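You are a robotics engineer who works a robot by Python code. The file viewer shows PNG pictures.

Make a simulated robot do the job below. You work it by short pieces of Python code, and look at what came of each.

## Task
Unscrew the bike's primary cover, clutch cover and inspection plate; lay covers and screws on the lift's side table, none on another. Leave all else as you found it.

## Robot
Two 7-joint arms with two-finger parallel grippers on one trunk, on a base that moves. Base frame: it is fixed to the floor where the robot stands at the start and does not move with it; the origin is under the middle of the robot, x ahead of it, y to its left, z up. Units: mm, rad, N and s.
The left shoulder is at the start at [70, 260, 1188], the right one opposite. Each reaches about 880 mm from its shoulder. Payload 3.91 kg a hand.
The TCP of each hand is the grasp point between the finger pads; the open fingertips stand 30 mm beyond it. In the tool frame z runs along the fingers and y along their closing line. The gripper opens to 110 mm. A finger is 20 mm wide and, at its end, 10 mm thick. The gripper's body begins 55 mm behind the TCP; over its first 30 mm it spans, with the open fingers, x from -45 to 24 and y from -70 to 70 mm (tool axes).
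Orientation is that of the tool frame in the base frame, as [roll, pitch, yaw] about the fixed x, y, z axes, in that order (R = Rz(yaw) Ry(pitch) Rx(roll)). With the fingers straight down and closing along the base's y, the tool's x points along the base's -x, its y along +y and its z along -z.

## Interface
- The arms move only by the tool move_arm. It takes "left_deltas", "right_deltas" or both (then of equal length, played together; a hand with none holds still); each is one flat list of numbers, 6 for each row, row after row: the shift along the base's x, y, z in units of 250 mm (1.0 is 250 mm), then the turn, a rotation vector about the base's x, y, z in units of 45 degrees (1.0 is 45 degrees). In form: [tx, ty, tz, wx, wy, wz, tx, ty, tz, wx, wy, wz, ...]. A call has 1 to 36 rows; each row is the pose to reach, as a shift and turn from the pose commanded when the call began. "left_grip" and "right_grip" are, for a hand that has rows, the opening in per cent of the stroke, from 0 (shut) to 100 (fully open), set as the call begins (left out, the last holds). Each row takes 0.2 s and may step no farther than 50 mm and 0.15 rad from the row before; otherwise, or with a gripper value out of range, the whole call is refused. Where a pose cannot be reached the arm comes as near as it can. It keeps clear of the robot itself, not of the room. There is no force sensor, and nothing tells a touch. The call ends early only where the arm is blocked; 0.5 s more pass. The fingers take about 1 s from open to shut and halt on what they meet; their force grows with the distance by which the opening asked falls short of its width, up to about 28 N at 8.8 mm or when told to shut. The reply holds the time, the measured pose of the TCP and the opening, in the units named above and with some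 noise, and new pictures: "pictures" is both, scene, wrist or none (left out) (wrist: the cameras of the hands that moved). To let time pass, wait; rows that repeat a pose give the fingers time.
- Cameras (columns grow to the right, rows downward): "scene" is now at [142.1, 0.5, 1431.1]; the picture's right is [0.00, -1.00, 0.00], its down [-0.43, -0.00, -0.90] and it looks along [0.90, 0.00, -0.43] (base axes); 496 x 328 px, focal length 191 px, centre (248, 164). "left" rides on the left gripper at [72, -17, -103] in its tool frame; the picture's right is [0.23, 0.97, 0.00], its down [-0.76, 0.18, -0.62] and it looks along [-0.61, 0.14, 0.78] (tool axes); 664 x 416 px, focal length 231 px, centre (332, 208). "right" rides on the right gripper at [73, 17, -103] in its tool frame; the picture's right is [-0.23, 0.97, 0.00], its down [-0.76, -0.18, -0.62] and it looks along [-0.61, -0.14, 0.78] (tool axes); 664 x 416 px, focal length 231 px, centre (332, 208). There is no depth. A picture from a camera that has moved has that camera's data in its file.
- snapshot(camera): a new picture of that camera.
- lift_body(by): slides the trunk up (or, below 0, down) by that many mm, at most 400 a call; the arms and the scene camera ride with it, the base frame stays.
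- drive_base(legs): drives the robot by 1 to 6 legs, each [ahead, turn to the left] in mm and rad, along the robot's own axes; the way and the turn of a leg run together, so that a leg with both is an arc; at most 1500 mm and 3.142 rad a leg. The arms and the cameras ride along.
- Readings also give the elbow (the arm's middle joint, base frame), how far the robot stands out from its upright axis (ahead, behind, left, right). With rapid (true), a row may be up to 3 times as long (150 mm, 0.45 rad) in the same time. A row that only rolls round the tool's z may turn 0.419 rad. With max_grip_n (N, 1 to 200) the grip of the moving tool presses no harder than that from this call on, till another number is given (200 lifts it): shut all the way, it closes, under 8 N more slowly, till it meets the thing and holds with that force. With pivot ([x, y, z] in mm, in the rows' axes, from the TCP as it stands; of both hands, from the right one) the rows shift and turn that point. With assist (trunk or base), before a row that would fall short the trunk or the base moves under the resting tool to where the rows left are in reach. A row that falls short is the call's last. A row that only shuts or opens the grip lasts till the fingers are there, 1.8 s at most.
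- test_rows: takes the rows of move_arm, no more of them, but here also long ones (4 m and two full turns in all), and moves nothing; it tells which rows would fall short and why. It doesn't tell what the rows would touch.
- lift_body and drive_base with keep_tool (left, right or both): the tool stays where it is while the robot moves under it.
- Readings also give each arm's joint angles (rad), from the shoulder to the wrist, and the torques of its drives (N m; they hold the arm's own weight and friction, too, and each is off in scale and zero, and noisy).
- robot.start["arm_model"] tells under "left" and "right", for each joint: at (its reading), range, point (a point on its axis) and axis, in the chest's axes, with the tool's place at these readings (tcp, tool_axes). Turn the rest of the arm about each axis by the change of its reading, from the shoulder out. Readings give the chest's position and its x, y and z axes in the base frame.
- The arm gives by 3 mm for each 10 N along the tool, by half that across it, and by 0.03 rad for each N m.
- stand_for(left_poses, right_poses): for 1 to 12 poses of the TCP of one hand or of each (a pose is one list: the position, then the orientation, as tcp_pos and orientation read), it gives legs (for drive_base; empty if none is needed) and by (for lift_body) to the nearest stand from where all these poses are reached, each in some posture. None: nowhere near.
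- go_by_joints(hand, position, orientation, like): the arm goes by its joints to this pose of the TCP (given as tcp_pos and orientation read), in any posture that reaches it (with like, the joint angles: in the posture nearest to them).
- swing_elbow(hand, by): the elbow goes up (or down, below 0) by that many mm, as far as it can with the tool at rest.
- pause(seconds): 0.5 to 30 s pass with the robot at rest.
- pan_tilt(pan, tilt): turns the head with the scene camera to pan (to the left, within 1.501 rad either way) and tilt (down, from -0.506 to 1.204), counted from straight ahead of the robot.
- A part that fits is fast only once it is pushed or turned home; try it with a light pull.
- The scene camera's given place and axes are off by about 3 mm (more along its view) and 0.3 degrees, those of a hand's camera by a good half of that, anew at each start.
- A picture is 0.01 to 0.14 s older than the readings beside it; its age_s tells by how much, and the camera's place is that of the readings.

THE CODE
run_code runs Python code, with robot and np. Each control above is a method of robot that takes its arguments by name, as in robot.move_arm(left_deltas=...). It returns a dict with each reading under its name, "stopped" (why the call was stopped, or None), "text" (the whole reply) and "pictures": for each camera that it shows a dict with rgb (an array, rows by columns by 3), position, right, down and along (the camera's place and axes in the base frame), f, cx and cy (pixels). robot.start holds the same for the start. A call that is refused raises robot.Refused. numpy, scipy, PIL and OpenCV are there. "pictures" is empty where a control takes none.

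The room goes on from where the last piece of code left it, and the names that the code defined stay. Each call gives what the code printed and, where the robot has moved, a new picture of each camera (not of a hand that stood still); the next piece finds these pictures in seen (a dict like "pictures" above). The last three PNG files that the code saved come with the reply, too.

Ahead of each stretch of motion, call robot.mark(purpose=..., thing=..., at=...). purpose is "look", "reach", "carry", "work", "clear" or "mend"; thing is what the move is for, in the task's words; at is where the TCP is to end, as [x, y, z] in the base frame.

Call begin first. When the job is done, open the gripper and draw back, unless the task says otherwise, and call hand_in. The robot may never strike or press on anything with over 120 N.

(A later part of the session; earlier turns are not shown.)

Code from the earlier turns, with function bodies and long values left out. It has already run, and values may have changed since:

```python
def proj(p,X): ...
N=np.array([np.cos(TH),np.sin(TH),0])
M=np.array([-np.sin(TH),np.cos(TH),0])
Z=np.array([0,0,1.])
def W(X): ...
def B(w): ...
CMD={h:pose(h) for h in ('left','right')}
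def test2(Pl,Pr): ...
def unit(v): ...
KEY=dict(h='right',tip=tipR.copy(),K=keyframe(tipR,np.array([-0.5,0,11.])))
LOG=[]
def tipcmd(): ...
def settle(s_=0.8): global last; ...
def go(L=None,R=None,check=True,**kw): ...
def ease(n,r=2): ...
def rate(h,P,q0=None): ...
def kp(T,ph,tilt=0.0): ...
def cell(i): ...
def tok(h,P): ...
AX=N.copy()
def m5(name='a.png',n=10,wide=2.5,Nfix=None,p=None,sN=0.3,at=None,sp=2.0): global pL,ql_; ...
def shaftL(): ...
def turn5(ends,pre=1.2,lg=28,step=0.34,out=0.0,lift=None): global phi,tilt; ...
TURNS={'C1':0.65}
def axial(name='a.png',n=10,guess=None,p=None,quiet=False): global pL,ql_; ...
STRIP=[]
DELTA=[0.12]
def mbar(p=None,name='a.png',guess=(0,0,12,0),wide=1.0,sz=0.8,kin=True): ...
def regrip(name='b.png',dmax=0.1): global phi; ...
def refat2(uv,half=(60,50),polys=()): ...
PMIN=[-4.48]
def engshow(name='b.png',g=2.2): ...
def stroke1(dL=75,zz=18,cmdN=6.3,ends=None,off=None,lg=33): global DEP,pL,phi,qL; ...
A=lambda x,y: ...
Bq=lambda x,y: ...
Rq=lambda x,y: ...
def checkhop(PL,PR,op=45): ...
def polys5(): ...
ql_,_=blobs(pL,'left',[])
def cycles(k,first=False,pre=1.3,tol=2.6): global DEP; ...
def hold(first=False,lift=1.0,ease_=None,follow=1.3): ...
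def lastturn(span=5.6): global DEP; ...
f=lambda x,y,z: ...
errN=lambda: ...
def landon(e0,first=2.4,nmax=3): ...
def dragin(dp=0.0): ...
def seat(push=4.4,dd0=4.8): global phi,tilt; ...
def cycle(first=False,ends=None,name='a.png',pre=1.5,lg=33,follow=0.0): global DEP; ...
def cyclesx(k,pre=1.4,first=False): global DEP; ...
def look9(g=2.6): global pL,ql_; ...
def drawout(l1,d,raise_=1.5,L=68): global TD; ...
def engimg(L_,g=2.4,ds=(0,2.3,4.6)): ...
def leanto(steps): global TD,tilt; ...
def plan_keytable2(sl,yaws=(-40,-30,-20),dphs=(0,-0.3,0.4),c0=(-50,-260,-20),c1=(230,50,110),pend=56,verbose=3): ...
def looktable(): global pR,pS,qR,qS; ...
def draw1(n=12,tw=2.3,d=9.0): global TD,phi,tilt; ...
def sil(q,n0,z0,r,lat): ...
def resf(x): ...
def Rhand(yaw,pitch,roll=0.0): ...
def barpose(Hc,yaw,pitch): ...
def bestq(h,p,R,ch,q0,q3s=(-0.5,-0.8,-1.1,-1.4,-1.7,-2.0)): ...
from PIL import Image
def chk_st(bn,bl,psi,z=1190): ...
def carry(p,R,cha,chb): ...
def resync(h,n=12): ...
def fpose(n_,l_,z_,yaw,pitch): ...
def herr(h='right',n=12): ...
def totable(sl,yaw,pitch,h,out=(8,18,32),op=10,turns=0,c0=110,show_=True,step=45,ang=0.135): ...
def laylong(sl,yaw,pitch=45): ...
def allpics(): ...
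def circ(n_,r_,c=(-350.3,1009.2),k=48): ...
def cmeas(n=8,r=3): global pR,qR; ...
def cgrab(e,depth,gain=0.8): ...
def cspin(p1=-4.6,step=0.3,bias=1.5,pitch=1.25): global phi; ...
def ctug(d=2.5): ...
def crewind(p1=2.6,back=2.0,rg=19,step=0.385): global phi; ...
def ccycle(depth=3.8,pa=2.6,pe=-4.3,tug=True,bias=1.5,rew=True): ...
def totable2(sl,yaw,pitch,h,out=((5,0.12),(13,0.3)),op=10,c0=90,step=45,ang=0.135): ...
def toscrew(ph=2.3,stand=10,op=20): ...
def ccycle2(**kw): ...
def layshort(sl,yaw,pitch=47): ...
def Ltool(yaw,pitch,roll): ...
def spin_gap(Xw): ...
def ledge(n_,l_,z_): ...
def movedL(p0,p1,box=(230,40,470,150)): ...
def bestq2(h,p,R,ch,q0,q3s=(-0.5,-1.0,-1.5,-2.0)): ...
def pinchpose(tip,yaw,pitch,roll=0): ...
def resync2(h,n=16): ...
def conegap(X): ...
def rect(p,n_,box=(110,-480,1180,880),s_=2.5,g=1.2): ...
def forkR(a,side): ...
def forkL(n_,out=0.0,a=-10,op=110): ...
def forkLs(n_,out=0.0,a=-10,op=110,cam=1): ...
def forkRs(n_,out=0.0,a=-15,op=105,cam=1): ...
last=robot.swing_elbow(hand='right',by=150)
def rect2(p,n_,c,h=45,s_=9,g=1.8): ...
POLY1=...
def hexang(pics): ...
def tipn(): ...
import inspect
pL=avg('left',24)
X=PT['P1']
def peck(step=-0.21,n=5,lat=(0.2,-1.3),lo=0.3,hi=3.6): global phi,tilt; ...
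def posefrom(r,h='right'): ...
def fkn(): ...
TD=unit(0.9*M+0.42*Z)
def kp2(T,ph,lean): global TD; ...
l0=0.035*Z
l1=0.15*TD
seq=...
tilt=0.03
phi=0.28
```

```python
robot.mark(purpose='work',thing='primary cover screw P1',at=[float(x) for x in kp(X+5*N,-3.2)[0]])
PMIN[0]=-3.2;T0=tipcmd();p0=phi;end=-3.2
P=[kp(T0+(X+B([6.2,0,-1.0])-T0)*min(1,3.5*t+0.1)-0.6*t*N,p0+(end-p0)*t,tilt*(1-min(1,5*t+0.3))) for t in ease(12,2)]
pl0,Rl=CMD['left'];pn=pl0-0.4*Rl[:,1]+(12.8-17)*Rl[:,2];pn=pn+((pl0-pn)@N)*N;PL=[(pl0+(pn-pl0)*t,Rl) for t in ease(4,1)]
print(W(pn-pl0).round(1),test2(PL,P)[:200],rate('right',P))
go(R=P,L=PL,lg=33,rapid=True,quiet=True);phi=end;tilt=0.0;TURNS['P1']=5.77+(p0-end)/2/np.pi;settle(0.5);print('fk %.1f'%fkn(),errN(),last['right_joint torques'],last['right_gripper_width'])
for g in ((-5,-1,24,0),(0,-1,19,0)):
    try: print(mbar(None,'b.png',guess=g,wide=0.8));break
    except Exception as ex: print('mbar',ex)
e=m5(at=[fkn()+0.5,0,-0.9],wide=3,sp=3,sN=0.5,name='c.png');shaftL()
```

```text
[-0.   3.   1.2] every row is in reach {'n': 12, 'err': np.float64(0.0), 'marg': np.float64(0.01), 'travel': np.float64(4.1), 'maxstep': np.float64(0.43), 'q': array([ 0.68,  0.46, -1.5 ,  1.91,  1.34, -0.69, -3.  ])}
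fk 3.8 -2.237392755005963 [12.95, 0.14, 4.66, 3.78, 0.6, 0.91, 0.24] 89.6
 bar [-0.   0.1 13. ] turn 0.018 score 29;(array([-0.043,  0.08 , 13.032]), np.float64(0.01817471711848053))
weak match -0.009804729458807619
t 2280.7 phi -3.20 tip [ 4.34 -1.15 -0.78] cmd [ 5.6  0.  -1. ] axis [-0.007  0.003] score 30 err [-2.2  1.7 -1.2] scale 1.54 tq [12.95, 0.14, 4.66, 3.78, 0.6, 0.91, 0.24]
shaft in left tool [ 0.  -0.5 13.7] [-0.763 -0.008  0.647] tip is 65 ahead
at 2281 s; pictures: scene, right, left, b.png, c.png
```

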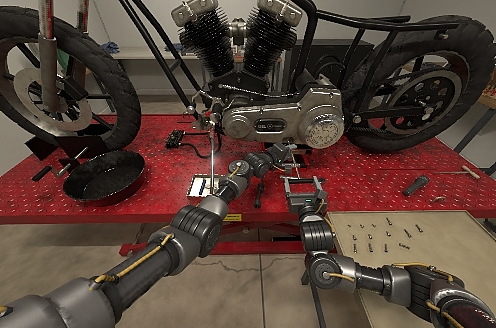

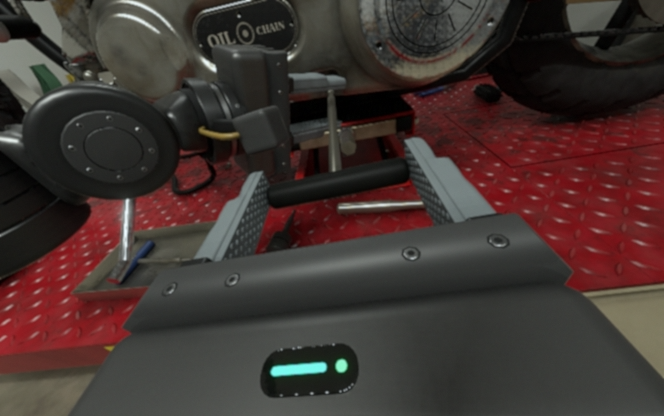

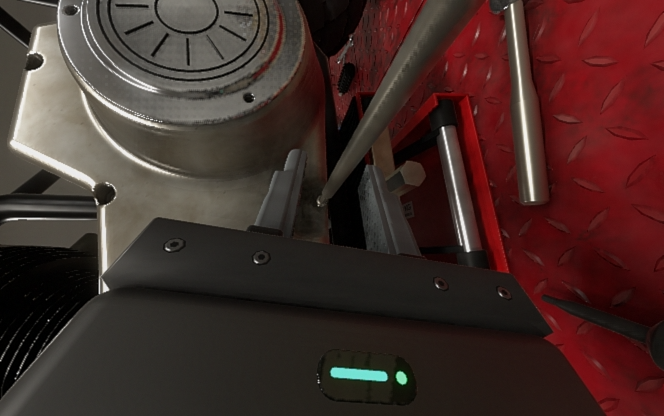

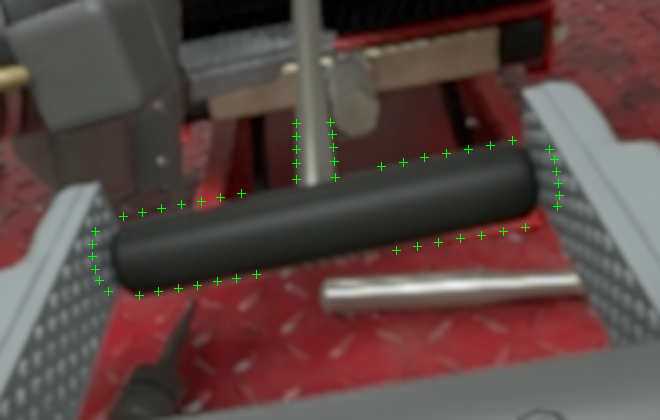

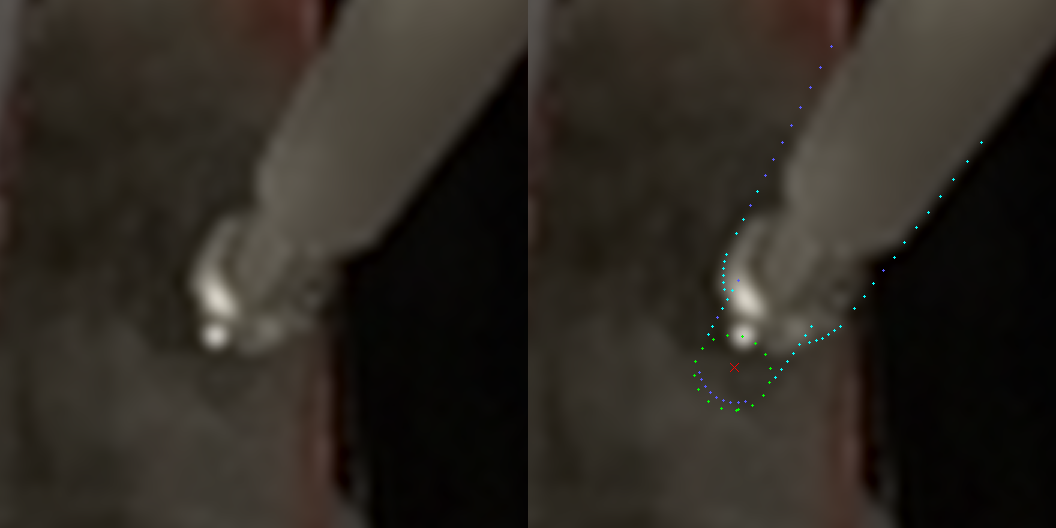

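```python
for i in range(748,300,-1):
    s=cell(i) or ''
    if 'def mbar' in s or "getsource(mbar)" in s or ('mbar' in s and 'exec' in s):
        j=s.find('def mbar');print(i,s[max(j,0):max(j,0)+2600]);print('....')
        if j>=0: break
u=proj(ql_,X)+[4.4,-7.4];print(u)
POLY1b=[[(x+int(round(u[0]-318.3)),y+int(round(u[1]-204.6))) for x,y in p] for p in POLY1[:3]]
refat2(tuple(u),polys=POLY1b);LOG.pop();print(axial(guess=3.7,p=pL));shaftL()
```

```text
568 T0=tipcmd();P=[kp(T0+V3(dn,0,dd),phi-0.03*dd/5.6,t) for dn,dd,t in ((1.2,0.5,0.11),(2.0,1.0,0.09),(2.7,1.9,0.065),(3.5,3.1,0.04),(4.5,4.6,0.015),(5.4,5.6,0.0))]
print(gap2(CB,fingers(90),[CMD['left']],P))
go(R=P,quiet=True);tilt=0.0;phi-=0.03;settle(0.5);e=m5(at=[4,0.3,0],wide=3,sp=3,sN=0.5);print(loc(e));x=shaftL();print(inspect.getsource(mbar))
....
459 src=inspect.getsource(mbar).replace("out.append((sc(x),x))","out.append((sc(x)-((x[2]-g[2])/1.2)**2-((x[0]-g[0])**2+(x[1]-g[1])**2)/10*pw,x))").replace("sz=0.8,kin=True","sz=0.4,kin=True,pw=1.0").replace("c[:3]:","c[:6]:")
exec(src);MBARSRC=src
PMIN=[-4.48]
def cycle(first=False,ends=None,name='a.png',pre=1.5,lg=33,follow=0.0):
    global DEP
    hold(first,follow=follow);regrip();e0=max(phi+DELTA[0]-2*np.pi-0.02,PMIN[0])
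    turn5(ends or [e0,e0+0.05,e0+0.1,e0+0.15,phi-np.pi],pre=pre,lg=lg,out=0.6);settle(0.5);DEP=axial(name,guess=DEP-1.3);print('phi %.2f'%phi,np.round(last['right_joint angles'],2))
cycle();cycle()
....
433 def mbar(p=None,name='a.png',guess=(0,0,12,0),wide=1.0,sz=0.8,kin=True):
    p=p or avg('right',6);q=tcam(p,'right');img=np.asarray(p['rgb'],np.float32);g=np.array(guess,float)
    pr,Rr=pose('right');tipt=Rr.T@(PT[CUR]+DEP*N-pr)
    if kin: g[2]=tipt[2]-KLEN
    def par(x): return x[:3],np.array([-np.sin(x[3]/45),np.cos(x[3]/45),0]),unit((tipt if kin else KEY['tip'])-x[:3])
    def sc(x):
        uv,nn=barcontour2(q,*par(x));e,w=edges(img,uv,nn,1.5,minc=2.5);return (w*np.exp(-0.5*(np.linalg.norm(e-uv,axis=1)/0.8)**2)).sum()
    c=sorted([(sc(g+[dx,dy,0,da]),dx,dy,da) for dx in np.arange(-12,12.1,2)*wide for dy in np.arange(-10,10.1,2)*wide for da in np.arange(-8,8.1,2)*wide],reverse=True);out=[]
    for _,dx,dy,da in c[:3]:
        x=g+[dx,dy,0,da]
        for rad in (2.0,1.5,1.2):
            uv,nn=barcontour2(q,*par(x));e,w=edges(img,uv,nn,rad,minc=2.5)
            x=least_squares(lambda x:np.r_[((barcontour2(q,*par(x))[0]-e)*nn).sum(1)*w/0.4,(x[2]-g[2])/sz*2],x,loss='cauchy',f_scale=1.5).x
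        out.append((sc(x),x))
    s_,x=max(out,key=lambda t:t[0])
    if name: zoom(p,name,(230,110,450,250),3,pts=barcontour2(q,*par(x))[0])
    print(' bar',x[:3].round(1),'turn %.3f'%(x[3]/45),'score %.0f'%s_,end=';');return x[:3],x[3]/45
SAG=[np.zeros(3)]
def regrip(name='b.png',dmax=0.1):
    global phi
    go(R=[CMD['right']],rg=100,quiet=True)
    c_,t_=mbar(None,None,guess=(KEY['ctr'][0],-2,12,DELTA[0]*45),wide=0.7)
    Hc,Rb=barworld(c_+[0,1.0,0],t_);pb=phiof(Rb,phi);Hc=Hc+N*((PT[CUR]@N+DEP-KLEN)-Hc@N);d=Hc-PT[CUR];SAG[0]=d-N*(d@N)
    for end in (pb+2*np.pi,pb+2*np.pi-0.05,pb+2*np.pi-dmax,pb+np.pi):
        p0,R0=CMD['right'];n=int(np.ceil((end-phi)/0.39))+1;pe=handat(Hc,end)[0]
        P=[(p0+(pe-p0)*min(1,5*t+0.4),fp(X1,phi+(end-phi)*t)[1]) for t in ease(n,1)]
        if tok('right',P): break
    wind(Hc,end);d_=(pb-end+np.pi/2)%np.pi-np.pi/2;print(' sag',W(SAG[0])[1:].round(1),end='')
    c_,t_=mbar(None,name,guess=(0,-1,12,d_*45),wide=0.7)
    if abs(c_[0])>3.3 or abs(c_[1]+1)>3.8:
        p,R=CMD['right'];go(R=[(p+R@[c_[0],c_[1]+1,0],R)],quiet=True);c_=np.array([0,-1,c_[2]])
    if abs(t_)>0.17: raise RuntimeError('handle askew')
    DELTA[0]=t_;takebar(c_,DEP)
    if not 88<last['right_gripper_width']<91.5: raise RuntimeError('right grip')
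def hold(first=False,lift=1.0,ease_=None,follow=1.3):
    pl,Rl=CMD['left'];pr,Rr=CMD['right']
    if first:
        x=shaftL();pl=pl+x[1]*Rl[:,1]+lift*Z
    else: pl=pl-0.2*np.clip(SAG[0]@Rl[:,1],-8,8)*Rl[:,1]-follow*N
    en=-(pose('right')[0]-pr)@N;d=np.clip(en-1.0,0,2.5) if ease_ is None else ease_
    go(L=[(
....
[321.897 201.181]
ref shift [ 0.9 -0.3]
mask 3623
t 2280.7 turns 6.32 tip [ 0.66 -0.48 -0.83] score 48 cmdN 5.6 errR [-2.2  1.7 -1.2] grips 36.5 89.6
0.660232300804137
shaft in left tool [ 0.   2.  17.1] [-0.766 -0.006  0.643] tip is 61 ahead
at 2281 s; pictures: b.png, a.png
```

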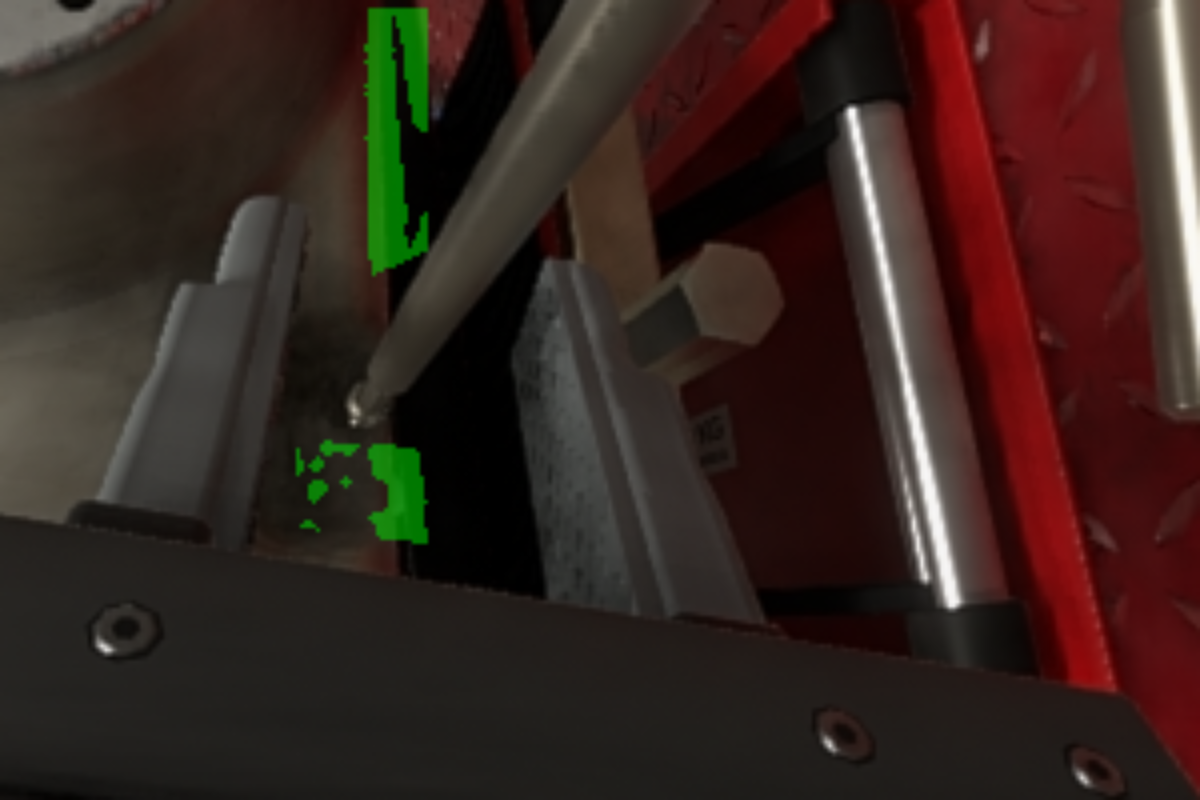

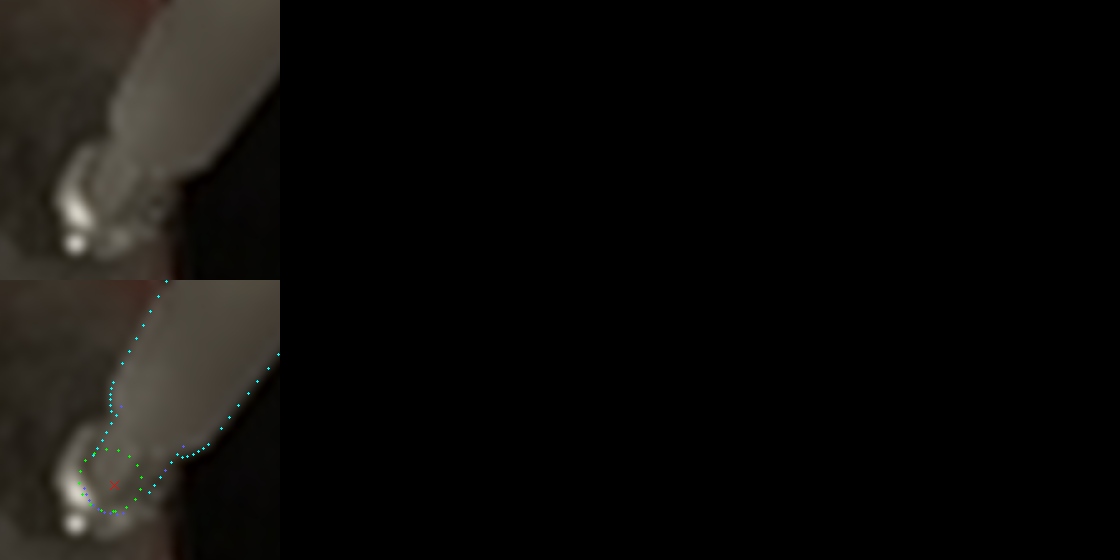

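```python
exec(inspect.getsource(regrip).replace("def regrip(","def regriph(").replace("(pb+2*np.pi,pb+2*np.pi-0.05,pb+2*np.pi-dmax,pb+np.pi)","(pb+np.pi,)"))
DEP=3.7;D0=3.7;T00=TURNS['P1'];DELTA[0]=0.0
c_,t_=mbar(None,'c.png',guess=(-5,-1,24,0),wide=0.7);assert abs(t_)<0.1
KEY['ctr'][0]=c_[0];LOG[-1]['T']=X+3.7*N+(LOG[-1]['T']-X-((LOG[-1]['T']-X)@N)*N)+B([0,0.5,0.4])*0
hold(True,follow=0.0);regriph()
turn5([-3.2,-3.15],pre=1.4,lg=33,out=0.4);settle(0.5);DEP=D0-1.25*(TURNS['P1']-T00);axial('a.png',guess=DEP)
print('expected %.1f arm %.1f'%(DEP,(tipcmd()-X)@N+errN()),last['right_gripper_width'],TURNS['P1'])
```

```text
bar [-5.8 -1.2 22.3] turn -0.008 score 41;shaft in left tool [ 0.   2.  17.1] [-0.766 -0.006  0.643] tip is 64 ahead
 bar [-8.8 -0.4 21.9] turn -0.008 score 42; sag [-1.1 -4.7] bar [-1.7 -3.2 17.1] turn 0.028 score 40;grip 89.2 tip in tool [ -4.7   0.8 252.6] [ -3.7   1.4 252.1]
t 2290.6 turns 6.82 tip [2.   0.12 2.25] score 45 cmdN 4.7 errR [-1.8  2.9 -1.6] grips 36.7 89.2
expected 3.1 arm 2.9 89.2 6.822584625080678
at 2291 s; pictures: scene, right, c.png, b.png, a.png
```

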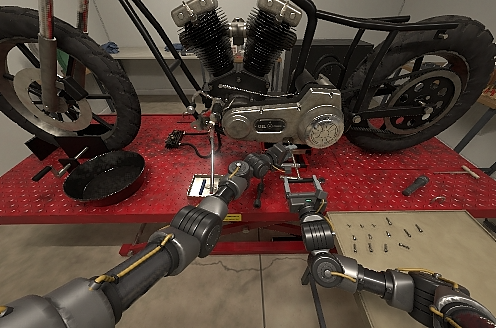

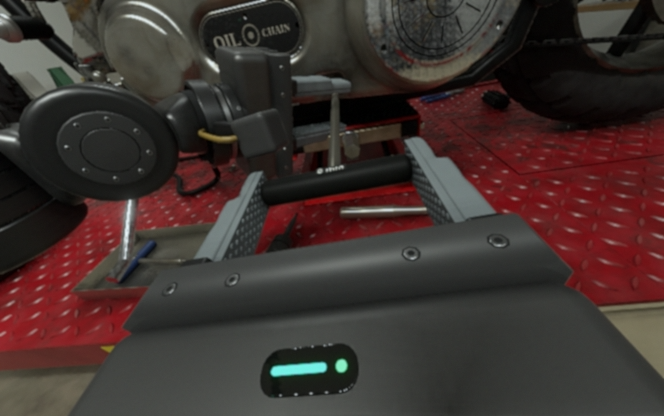

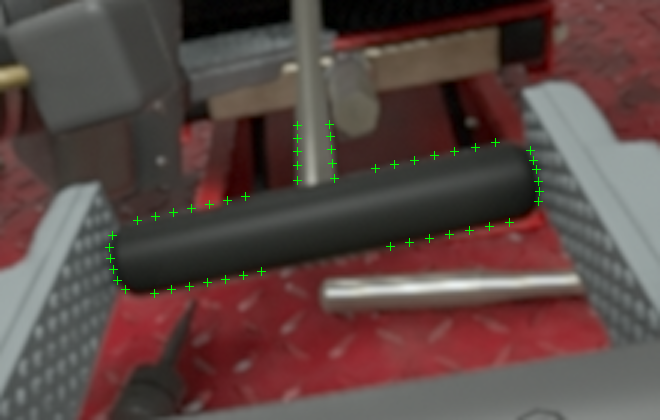

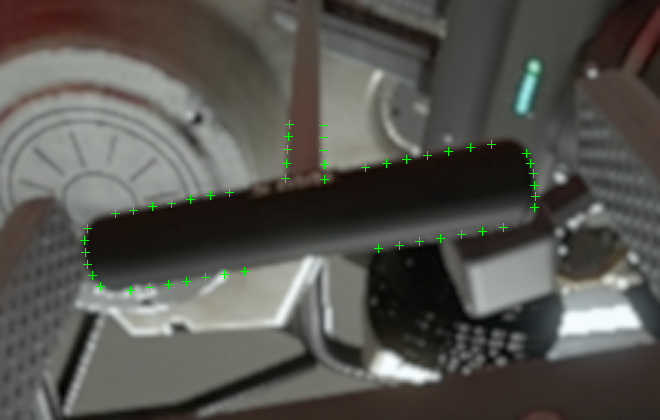

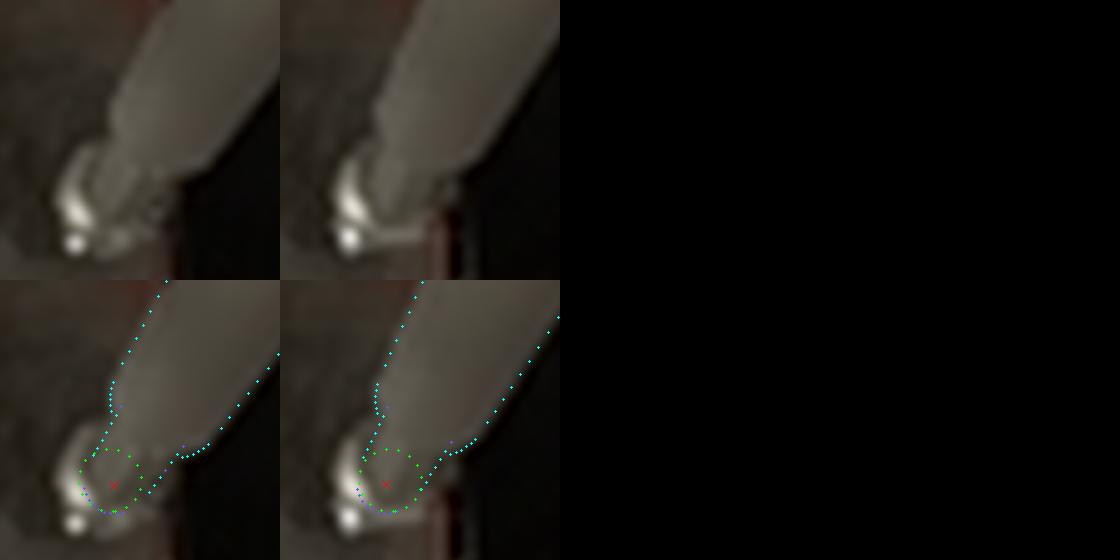

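```python
cyclesx(1,pre=1.1);print(TURNS['P1']);lastturn(2.7);print(TURNS['P1'],phi,(tipcmd()-X)@N,errN())
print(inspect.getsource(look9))
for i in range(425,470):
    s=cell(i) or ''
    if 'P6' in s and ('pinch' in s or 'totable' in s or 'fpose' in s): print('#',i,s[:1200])
```

```text
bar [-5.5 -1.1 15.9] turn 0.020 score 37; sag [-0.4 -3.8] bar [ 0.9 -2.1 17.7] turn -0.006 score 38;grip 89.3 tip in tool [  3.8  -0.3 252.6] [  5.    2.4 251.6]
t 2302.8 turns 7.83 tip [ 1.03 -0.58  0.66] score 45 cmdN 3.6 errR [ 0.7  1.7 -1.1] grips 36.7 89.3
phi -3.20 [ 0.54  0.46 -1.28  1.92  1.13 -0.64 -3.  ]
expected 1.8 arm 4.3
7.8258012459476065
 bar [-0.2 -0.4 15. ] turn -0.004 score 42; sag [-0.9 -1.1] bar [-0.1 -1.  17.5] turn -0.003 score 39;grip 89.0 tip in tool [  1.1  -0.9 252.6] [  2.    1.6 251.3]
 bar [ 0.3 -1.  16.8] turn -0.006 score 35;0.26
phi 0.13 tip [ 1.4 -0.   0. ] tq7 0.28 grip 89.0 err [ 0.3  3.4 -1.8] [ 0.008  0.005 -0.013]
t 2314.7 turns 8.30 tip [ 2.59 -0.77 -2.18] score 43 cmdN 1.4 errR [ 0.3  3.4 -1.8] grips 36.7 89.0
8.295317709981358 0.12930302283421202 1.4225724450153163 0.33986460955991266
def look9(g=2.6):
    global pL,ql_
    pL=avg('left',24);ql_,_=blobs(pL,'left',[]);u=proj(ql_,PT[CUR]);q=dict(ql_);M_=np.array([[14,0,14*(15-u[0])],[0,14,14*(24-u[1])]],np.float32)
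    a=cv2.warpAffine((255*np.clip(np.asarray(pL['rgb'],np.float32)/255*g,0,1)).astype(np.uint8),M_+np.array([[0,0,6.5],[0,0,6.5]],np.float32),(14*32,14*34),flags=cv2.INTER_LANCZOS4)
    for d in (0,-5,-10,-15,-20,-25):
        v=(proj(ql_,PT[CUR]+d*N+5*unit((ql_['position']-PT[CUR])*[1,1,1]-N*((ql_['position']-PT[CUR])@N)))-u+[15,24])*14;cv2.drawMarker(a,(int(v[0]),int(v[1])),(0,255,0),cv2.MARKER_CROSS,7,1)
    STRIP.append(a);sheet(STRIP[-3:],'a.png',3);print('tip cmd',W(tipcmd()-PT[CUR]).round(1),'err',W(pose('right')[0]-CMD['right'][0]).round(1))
at 2315 s; pictures: scene, right, b.png, a.png
```

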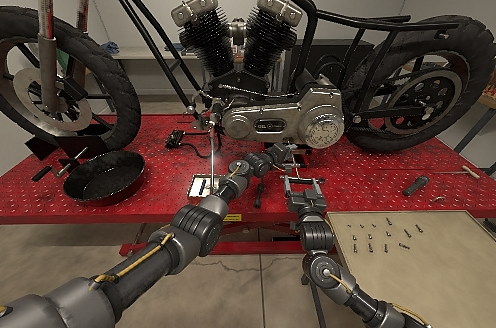

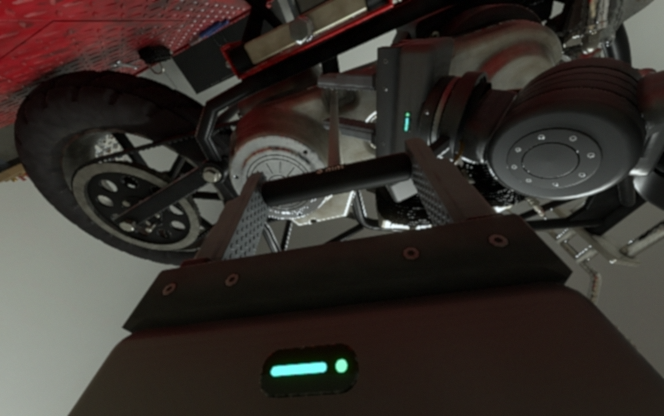

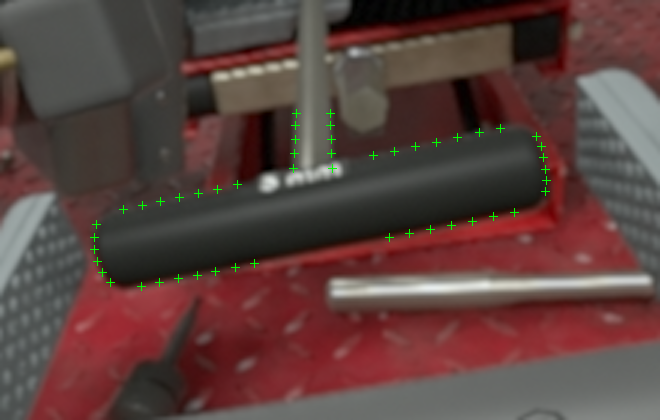

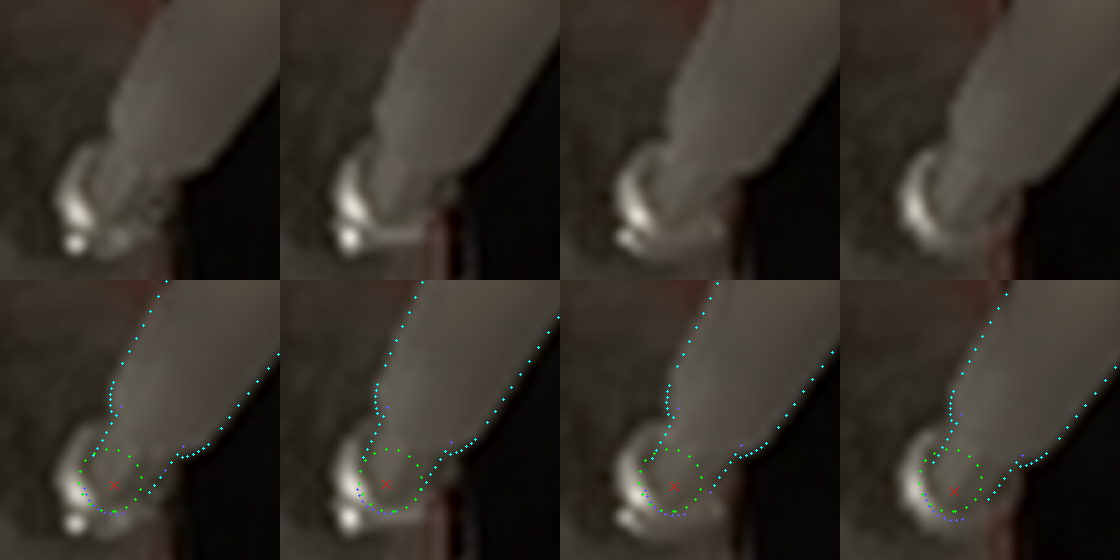

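```python
STRIP.clear();look9(2.4);draw1(d=8.0);print(errN())
```

```text
tip cmd [ 1.4 -0.   0. ] err [ 0.3  3.4 -1.8]
tip cmd [-6.6  0.  -2.4] err [ 1.3  1.3 -3. ]
t 2318.2 phi -2.17 tip [-5.3   0.63 -4.51] cmd [-6.6  0.  -2.4] axis [-0.     0.104] score 28 err [ 1.3  1.3 -3. ] scale 0.49 tq [10.8, 0.58, 3.19, 5.44, 1.04, 1.02, 0.28]
1.2874294549189722
at 2318 s; pictures: scene, right, a.png, b.png, c.png
```

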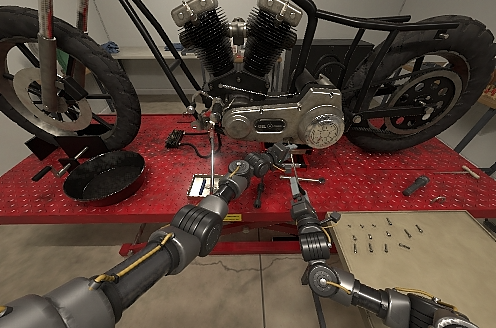

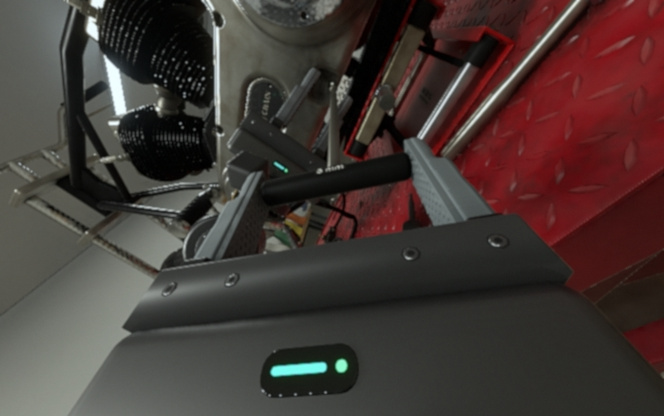

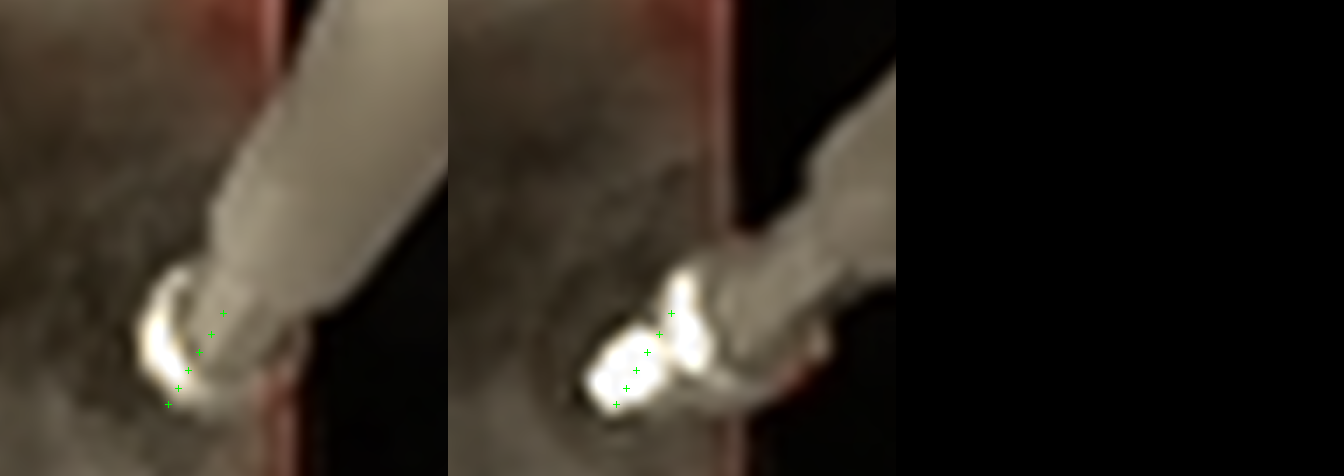

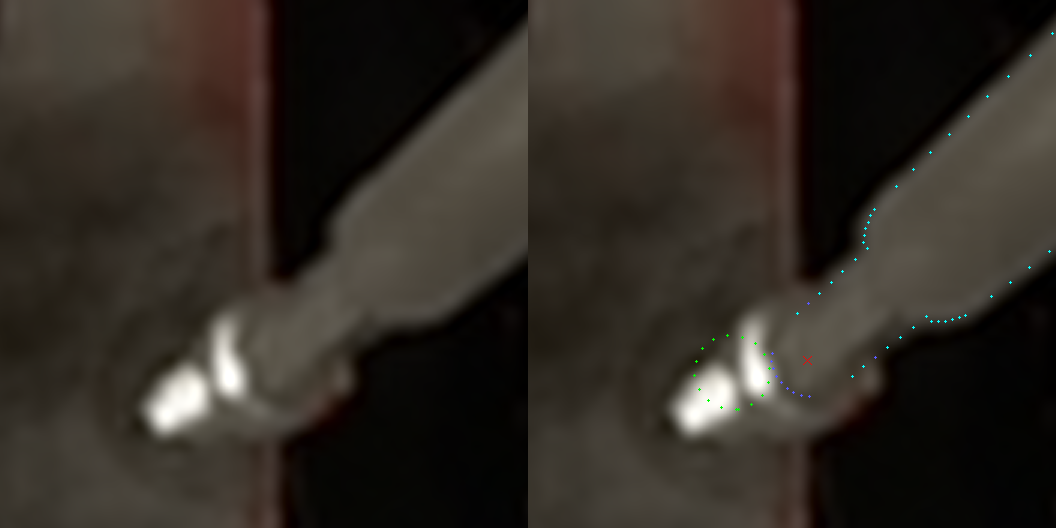

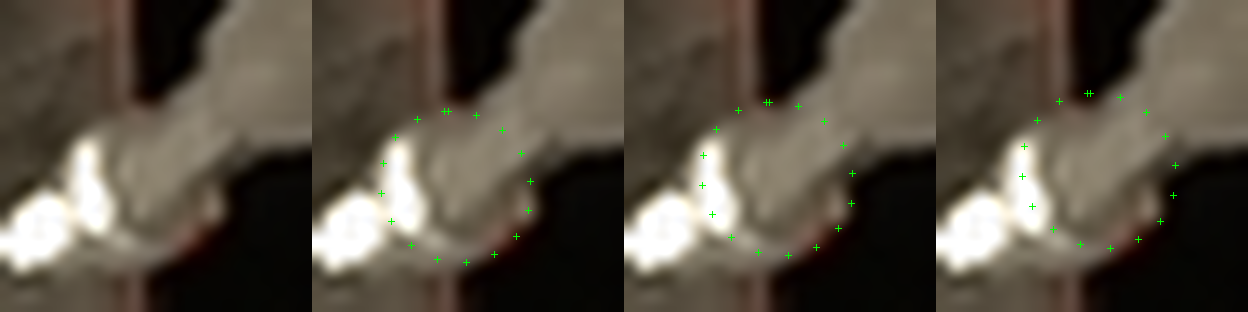

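```python
TURNS['P1']+=2.3/6.283
robot.mark(purpose='clear',thing='primary cover screw P1: slip the key out of the loose screw',at=[float(x) for x in CMD['right'][0]-16*N])
seq=[((-7.0,0,-1.9),0.02,0.09),((-7.4,0,-1.1),0.06,0.06),((-7.8,0,-0.5),0.10,0.035),((-9,0,-0.3),0.12,0.025),((-11,0,-0.3),0.10,0.02),((-14,0,-0.3),0.12,0.02),((-18,0,-0.5),0.11,0.02),((-22,0,-0.8),0.11,0.02)]
go(R=[kp(X+B(d),phi+a,t) for d,a,t in seq],quiet=True);phi+=0.11;tilt=0.02;settle(0.5);look9(2.4)
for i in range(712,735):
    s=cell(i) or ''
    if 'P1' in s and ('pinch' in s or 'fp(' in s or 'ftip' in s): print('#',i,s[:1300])
```

```text
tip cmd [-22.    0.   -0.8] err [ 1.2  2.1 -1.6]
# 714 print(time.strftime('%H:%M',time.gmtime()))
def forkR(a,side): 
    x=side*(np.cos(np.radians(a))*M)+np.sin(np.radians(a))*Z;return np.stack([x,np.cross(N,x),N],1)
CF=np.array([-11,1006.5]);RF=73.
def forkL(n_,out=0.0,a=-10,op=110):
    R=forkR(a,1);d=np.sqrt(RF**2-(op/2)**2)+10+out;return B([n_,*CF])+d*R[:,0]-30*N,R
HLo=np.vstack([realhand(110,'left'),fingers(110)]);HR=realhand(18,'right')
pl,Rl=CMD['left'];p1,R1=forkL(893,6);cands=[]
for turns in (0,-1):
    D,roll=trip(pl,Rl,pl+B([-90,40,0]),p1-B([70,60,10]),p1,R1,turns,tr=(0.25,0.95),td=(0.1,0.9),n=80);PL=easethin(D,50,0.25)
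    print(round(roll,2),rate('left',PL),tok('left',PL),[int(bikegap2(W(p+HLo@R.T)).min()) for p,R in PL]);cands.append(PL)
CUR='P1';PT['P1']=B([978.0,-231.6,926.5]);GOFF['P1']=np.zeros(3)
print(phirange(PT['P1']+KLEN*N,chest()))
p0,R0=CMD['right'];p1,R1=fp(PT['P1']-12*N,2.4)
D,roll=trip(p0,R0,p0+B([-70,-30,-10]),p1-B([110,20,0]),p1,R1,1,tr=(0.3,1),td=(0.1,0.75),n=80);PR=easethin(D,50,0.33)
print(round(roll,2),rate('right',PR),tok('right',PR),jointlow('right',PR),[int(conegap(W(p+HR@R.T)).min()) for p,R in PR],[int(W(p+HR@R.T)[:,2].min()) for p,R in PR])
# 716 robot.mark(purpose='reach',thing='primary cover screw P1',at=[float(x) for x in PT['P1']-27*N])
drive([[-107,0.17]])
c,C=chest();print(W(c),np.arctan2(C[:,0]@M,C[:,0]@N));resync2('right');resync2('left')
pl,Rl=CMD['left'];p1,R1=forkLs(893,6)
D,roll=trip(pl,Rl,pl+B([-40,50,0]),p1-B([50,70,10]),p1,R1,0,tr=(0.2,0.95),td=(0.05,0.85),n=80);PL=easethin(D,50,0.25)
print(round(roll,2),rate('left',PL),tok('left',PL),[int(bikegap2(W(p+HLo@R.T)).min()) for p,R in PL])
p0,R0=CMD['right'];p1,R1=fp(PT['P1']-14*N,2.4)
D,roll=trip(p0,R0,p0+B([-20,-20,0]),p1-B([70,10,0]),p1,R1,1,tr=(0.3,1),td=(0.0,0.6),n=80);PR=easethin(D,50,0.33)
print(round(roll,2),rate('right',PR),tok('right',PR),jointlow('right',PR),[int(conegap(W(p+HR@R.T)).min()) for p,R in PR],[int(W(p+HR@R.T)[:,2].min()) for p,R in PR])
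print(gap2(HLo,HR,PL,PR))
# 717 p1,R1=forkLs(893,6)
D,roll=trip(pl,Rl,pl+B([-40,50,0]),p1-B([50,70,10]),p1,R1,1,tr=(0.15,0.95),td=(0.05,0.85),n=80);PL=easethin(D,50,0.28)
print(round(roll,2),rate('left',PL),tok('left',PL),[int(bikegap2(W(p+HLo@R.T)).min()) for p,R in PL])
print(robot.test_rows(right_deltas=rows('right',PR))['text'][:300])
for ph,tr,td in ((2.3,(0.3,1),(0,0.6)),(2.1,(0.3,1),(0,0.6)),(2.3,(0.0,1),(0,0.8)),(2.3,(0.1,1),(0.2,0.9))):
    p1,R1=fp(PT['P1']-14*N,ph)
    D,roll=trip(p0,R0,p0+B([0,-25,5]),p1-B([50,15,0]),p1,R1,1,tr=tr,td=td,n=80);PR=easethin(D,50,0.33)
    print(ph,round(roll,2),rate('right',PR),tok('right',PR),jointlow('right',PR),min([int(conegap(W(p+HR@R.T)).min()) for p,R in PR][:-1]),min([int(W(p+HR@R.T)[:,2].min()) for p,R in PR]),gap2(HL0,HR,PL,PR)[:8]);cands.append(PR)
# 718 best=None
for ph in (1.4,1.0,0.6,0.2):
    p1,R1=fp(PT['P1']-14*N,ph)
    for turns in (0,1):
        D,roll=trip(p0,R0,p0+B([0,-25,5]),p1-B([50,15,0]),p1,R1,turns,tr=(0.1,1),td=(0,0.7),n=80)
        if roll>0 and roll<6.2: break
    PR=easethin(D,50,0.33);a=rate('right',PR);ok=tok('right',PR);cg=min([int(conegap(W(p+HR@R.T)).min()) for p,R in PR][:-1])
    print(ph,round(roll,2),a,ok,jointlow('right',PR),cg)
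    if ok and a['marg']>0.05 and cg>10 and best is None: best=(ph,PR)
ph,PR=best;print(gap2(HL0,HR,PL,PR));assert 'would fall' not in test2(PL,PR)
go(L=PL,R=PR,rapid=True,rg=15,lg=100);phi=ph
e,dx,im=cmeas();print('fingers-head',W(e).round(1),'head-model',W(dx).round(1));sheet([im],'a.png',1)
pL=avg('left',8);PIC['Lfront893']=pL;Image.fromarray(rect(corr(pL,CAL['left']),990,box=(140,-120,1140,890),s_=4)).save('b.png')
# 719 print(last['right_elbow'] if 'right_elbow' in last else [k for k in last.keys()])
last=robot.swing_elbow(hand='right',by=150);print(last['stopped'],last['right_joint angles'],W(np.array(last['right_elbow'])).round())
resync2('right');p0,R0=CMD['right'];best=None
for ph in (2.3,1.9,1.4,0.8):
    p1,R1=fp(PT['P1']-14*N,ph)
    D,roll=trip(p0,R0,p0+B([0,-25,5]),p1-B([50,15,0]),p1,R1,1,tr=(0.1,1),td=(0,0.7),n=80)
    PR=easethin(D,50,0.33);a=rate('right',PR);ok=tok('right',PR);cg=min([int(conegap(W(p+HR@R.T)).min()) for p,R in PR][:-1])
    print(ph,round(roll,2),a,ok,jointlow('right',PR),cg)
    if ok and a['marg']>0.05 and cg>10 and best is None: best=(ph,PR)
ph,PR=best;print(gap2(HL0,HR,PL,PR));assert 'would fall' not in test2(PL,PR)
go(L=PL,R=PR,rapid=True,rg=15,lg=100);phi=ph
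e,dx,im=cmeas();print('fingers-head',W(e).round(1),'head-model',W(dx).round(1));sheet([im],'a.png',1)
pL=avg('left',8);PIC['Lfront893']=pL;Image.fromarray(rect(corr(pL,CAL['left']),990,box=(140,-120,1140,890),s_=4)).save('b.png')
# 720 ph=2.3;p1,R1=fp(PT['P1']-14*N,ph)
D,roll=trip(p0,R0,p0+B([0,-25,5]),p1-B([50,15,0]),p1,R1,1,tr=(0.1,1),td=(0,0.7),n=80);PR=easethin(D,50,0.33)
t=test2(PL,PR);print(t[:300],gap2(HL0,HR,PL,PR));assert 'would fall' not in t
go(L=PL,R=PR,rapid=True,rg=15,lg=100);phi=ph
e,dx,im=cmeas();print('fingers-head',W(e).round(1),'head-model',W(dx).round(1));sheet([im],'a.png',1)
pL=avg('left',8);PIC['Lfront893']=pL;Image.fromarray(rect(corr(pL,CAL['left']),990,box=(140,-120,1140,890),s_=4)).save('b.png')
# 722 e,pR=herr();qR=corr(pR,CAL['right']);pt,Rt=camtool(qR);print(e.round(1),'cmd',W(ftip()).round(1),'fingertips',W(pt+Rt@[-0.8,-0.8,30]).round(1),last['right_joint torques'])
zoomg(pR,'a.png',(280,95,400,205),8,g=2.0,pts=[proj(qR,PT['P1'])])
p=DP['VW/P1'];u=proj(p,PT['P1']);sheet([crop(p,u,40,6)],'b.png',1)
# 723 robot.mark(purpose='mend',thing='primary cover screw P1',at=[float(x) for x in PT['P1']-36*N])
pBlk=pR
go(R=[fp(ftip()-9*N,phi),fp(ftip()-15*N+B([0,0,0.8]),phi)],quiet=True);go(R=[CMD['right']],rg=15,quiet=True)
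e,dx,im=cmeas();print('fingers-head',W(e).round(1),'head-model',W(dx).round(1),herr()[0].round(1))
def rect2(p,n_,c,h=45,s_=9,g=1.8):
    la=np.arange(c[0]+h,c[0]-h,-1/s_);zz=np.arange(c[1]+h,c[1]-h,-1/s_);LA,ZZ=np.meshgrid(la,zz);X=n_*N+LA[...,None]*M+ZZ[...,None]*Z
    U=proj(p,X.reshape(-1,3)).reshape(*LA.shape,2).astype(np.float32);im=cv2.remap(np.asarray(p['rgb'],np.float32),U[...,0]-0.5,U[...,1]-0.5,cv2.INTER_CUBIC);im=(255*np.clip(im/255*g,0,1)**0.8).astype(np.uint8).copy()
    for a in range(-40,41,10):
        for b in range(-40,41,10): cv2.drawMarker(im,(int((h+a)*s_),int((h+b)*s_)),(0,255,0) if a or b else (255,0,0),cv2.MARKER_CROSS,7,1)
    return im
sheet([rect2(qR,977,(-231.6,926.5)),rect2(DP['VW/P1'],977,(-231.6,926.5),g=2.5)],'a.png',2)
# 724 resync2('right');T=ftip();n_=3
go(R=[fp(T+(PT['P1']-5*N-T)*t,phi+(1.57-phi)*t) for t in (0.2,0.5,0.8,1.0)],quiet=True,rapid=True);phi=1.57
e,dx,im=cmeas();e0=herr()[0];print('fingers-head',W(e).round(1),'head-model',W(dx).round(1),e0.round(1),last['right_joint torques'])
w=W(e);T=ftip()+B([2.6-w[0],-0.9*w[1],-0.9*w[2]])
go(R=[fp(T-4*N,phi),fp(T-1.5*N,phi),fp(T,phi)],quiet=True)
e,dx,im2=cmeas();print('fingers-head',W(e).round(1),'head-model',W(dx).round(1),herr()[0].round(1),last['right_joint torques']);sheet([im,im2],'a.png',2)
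at 2321 s; pictures: scene, right, a.png
```

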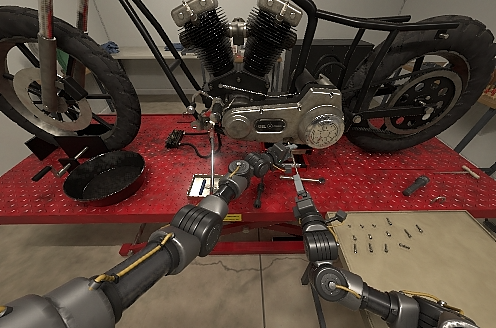

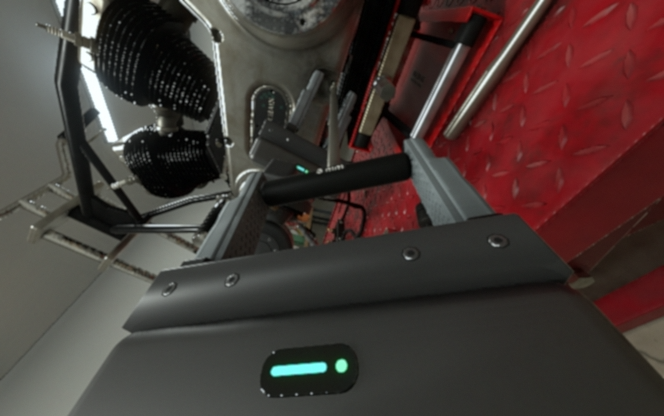

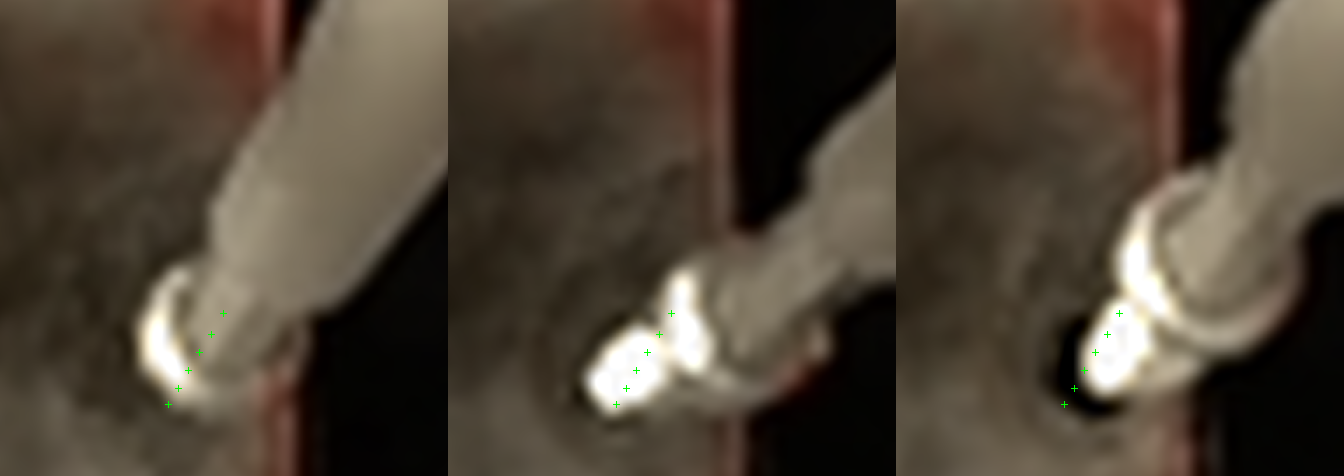

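```python
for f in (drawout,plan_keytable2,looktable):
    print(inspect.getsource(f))
e=m5(p=pL,at=[-21.5,0,-1.5],wide=3,sp=3,sN=0.3,name='b.png');Image.fromarray(engimg(LOG[-1],g=2.0)).save('c.png')
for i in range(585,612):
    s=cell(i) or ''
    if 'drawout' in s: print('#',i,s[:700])
```

```text
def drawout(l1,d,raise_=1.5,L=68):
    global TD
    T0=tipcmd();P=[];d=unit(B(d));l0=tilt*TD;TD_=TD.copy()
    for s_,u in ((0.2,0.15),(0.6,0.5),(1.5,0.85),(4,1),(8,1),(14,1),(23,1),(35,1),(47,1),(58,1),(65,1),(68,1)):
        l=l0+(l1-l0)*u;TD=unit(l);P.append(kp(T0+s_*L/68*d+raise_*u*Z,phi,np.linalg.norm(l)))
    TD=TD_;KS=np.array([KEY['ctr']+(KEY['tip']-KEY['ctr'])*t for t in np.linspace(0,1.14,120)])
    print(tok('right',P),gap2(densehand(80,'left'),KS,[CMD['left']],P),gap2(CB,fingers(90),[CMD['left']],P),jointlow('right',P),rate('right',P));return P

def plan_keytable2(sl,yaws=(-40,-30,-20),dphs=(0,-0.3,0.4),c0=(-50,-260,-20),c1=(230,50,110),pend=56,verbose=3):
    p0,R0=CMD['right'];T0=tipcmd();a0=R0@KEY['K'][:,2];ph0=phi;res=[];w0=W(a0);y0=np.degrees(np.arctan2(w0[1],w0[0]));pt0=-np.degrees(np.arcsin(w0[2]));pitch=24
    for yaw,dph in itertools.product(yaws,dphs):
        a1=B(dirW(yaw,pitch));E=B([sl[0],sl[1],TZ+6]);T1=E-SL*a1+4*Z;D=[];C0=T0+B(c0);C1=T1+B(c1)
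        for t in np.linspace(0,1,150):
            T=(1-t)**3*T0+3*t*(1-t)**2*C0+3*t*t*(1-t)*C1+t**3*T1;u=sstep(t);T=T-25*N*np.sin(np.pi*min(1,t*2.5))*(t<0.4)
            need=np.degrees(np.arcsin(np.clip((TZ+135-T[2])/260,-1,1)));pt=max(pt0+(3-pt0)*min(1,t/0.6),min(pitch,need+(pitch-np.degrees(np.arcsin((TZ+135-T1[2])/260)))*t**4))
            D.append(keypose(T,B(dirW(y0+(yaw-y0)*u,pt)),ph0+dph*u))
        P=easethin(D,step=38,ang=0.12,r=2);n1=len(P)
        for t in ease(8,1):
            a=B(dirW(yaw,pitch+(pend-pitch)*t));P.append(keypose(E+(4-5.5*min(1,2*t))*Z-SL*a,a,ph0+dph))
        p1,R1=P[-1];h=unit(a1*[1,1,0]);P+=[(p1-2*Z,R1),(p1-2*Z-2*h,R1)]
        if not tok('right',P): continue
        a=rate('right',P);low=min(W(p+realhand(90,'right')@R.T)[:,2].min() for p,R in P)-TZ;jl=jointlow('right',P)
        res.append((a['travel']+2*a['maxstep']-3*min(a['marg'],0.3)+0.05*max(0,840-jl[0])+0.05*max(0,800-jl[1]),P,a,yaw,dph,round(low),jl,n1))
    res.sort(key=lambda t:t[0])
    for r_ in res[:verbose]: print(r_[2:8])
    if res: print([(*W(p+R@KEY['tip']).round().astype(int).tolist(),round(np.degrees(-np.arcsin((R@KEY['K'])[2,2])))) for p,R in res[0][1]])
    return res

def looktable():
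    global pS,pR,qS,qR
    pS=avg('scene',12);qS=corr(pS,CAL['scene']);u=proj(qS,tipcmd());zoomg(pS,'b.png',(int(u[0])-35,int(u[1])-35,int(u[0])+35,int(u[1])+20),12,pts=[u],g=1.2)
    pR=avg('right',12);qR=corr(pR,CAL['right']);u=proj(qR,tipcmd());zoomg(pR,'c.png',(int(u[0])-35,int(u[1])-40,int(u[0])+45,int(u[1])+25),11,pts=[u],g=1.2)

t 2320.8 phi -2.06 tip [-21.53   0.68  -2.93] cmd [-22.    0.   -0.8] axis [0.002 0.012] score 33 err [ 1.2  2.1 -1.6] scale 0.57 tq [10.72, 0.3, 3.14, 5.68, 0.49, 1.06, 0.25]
at 2321 s; pictures: b.png, c.png
```

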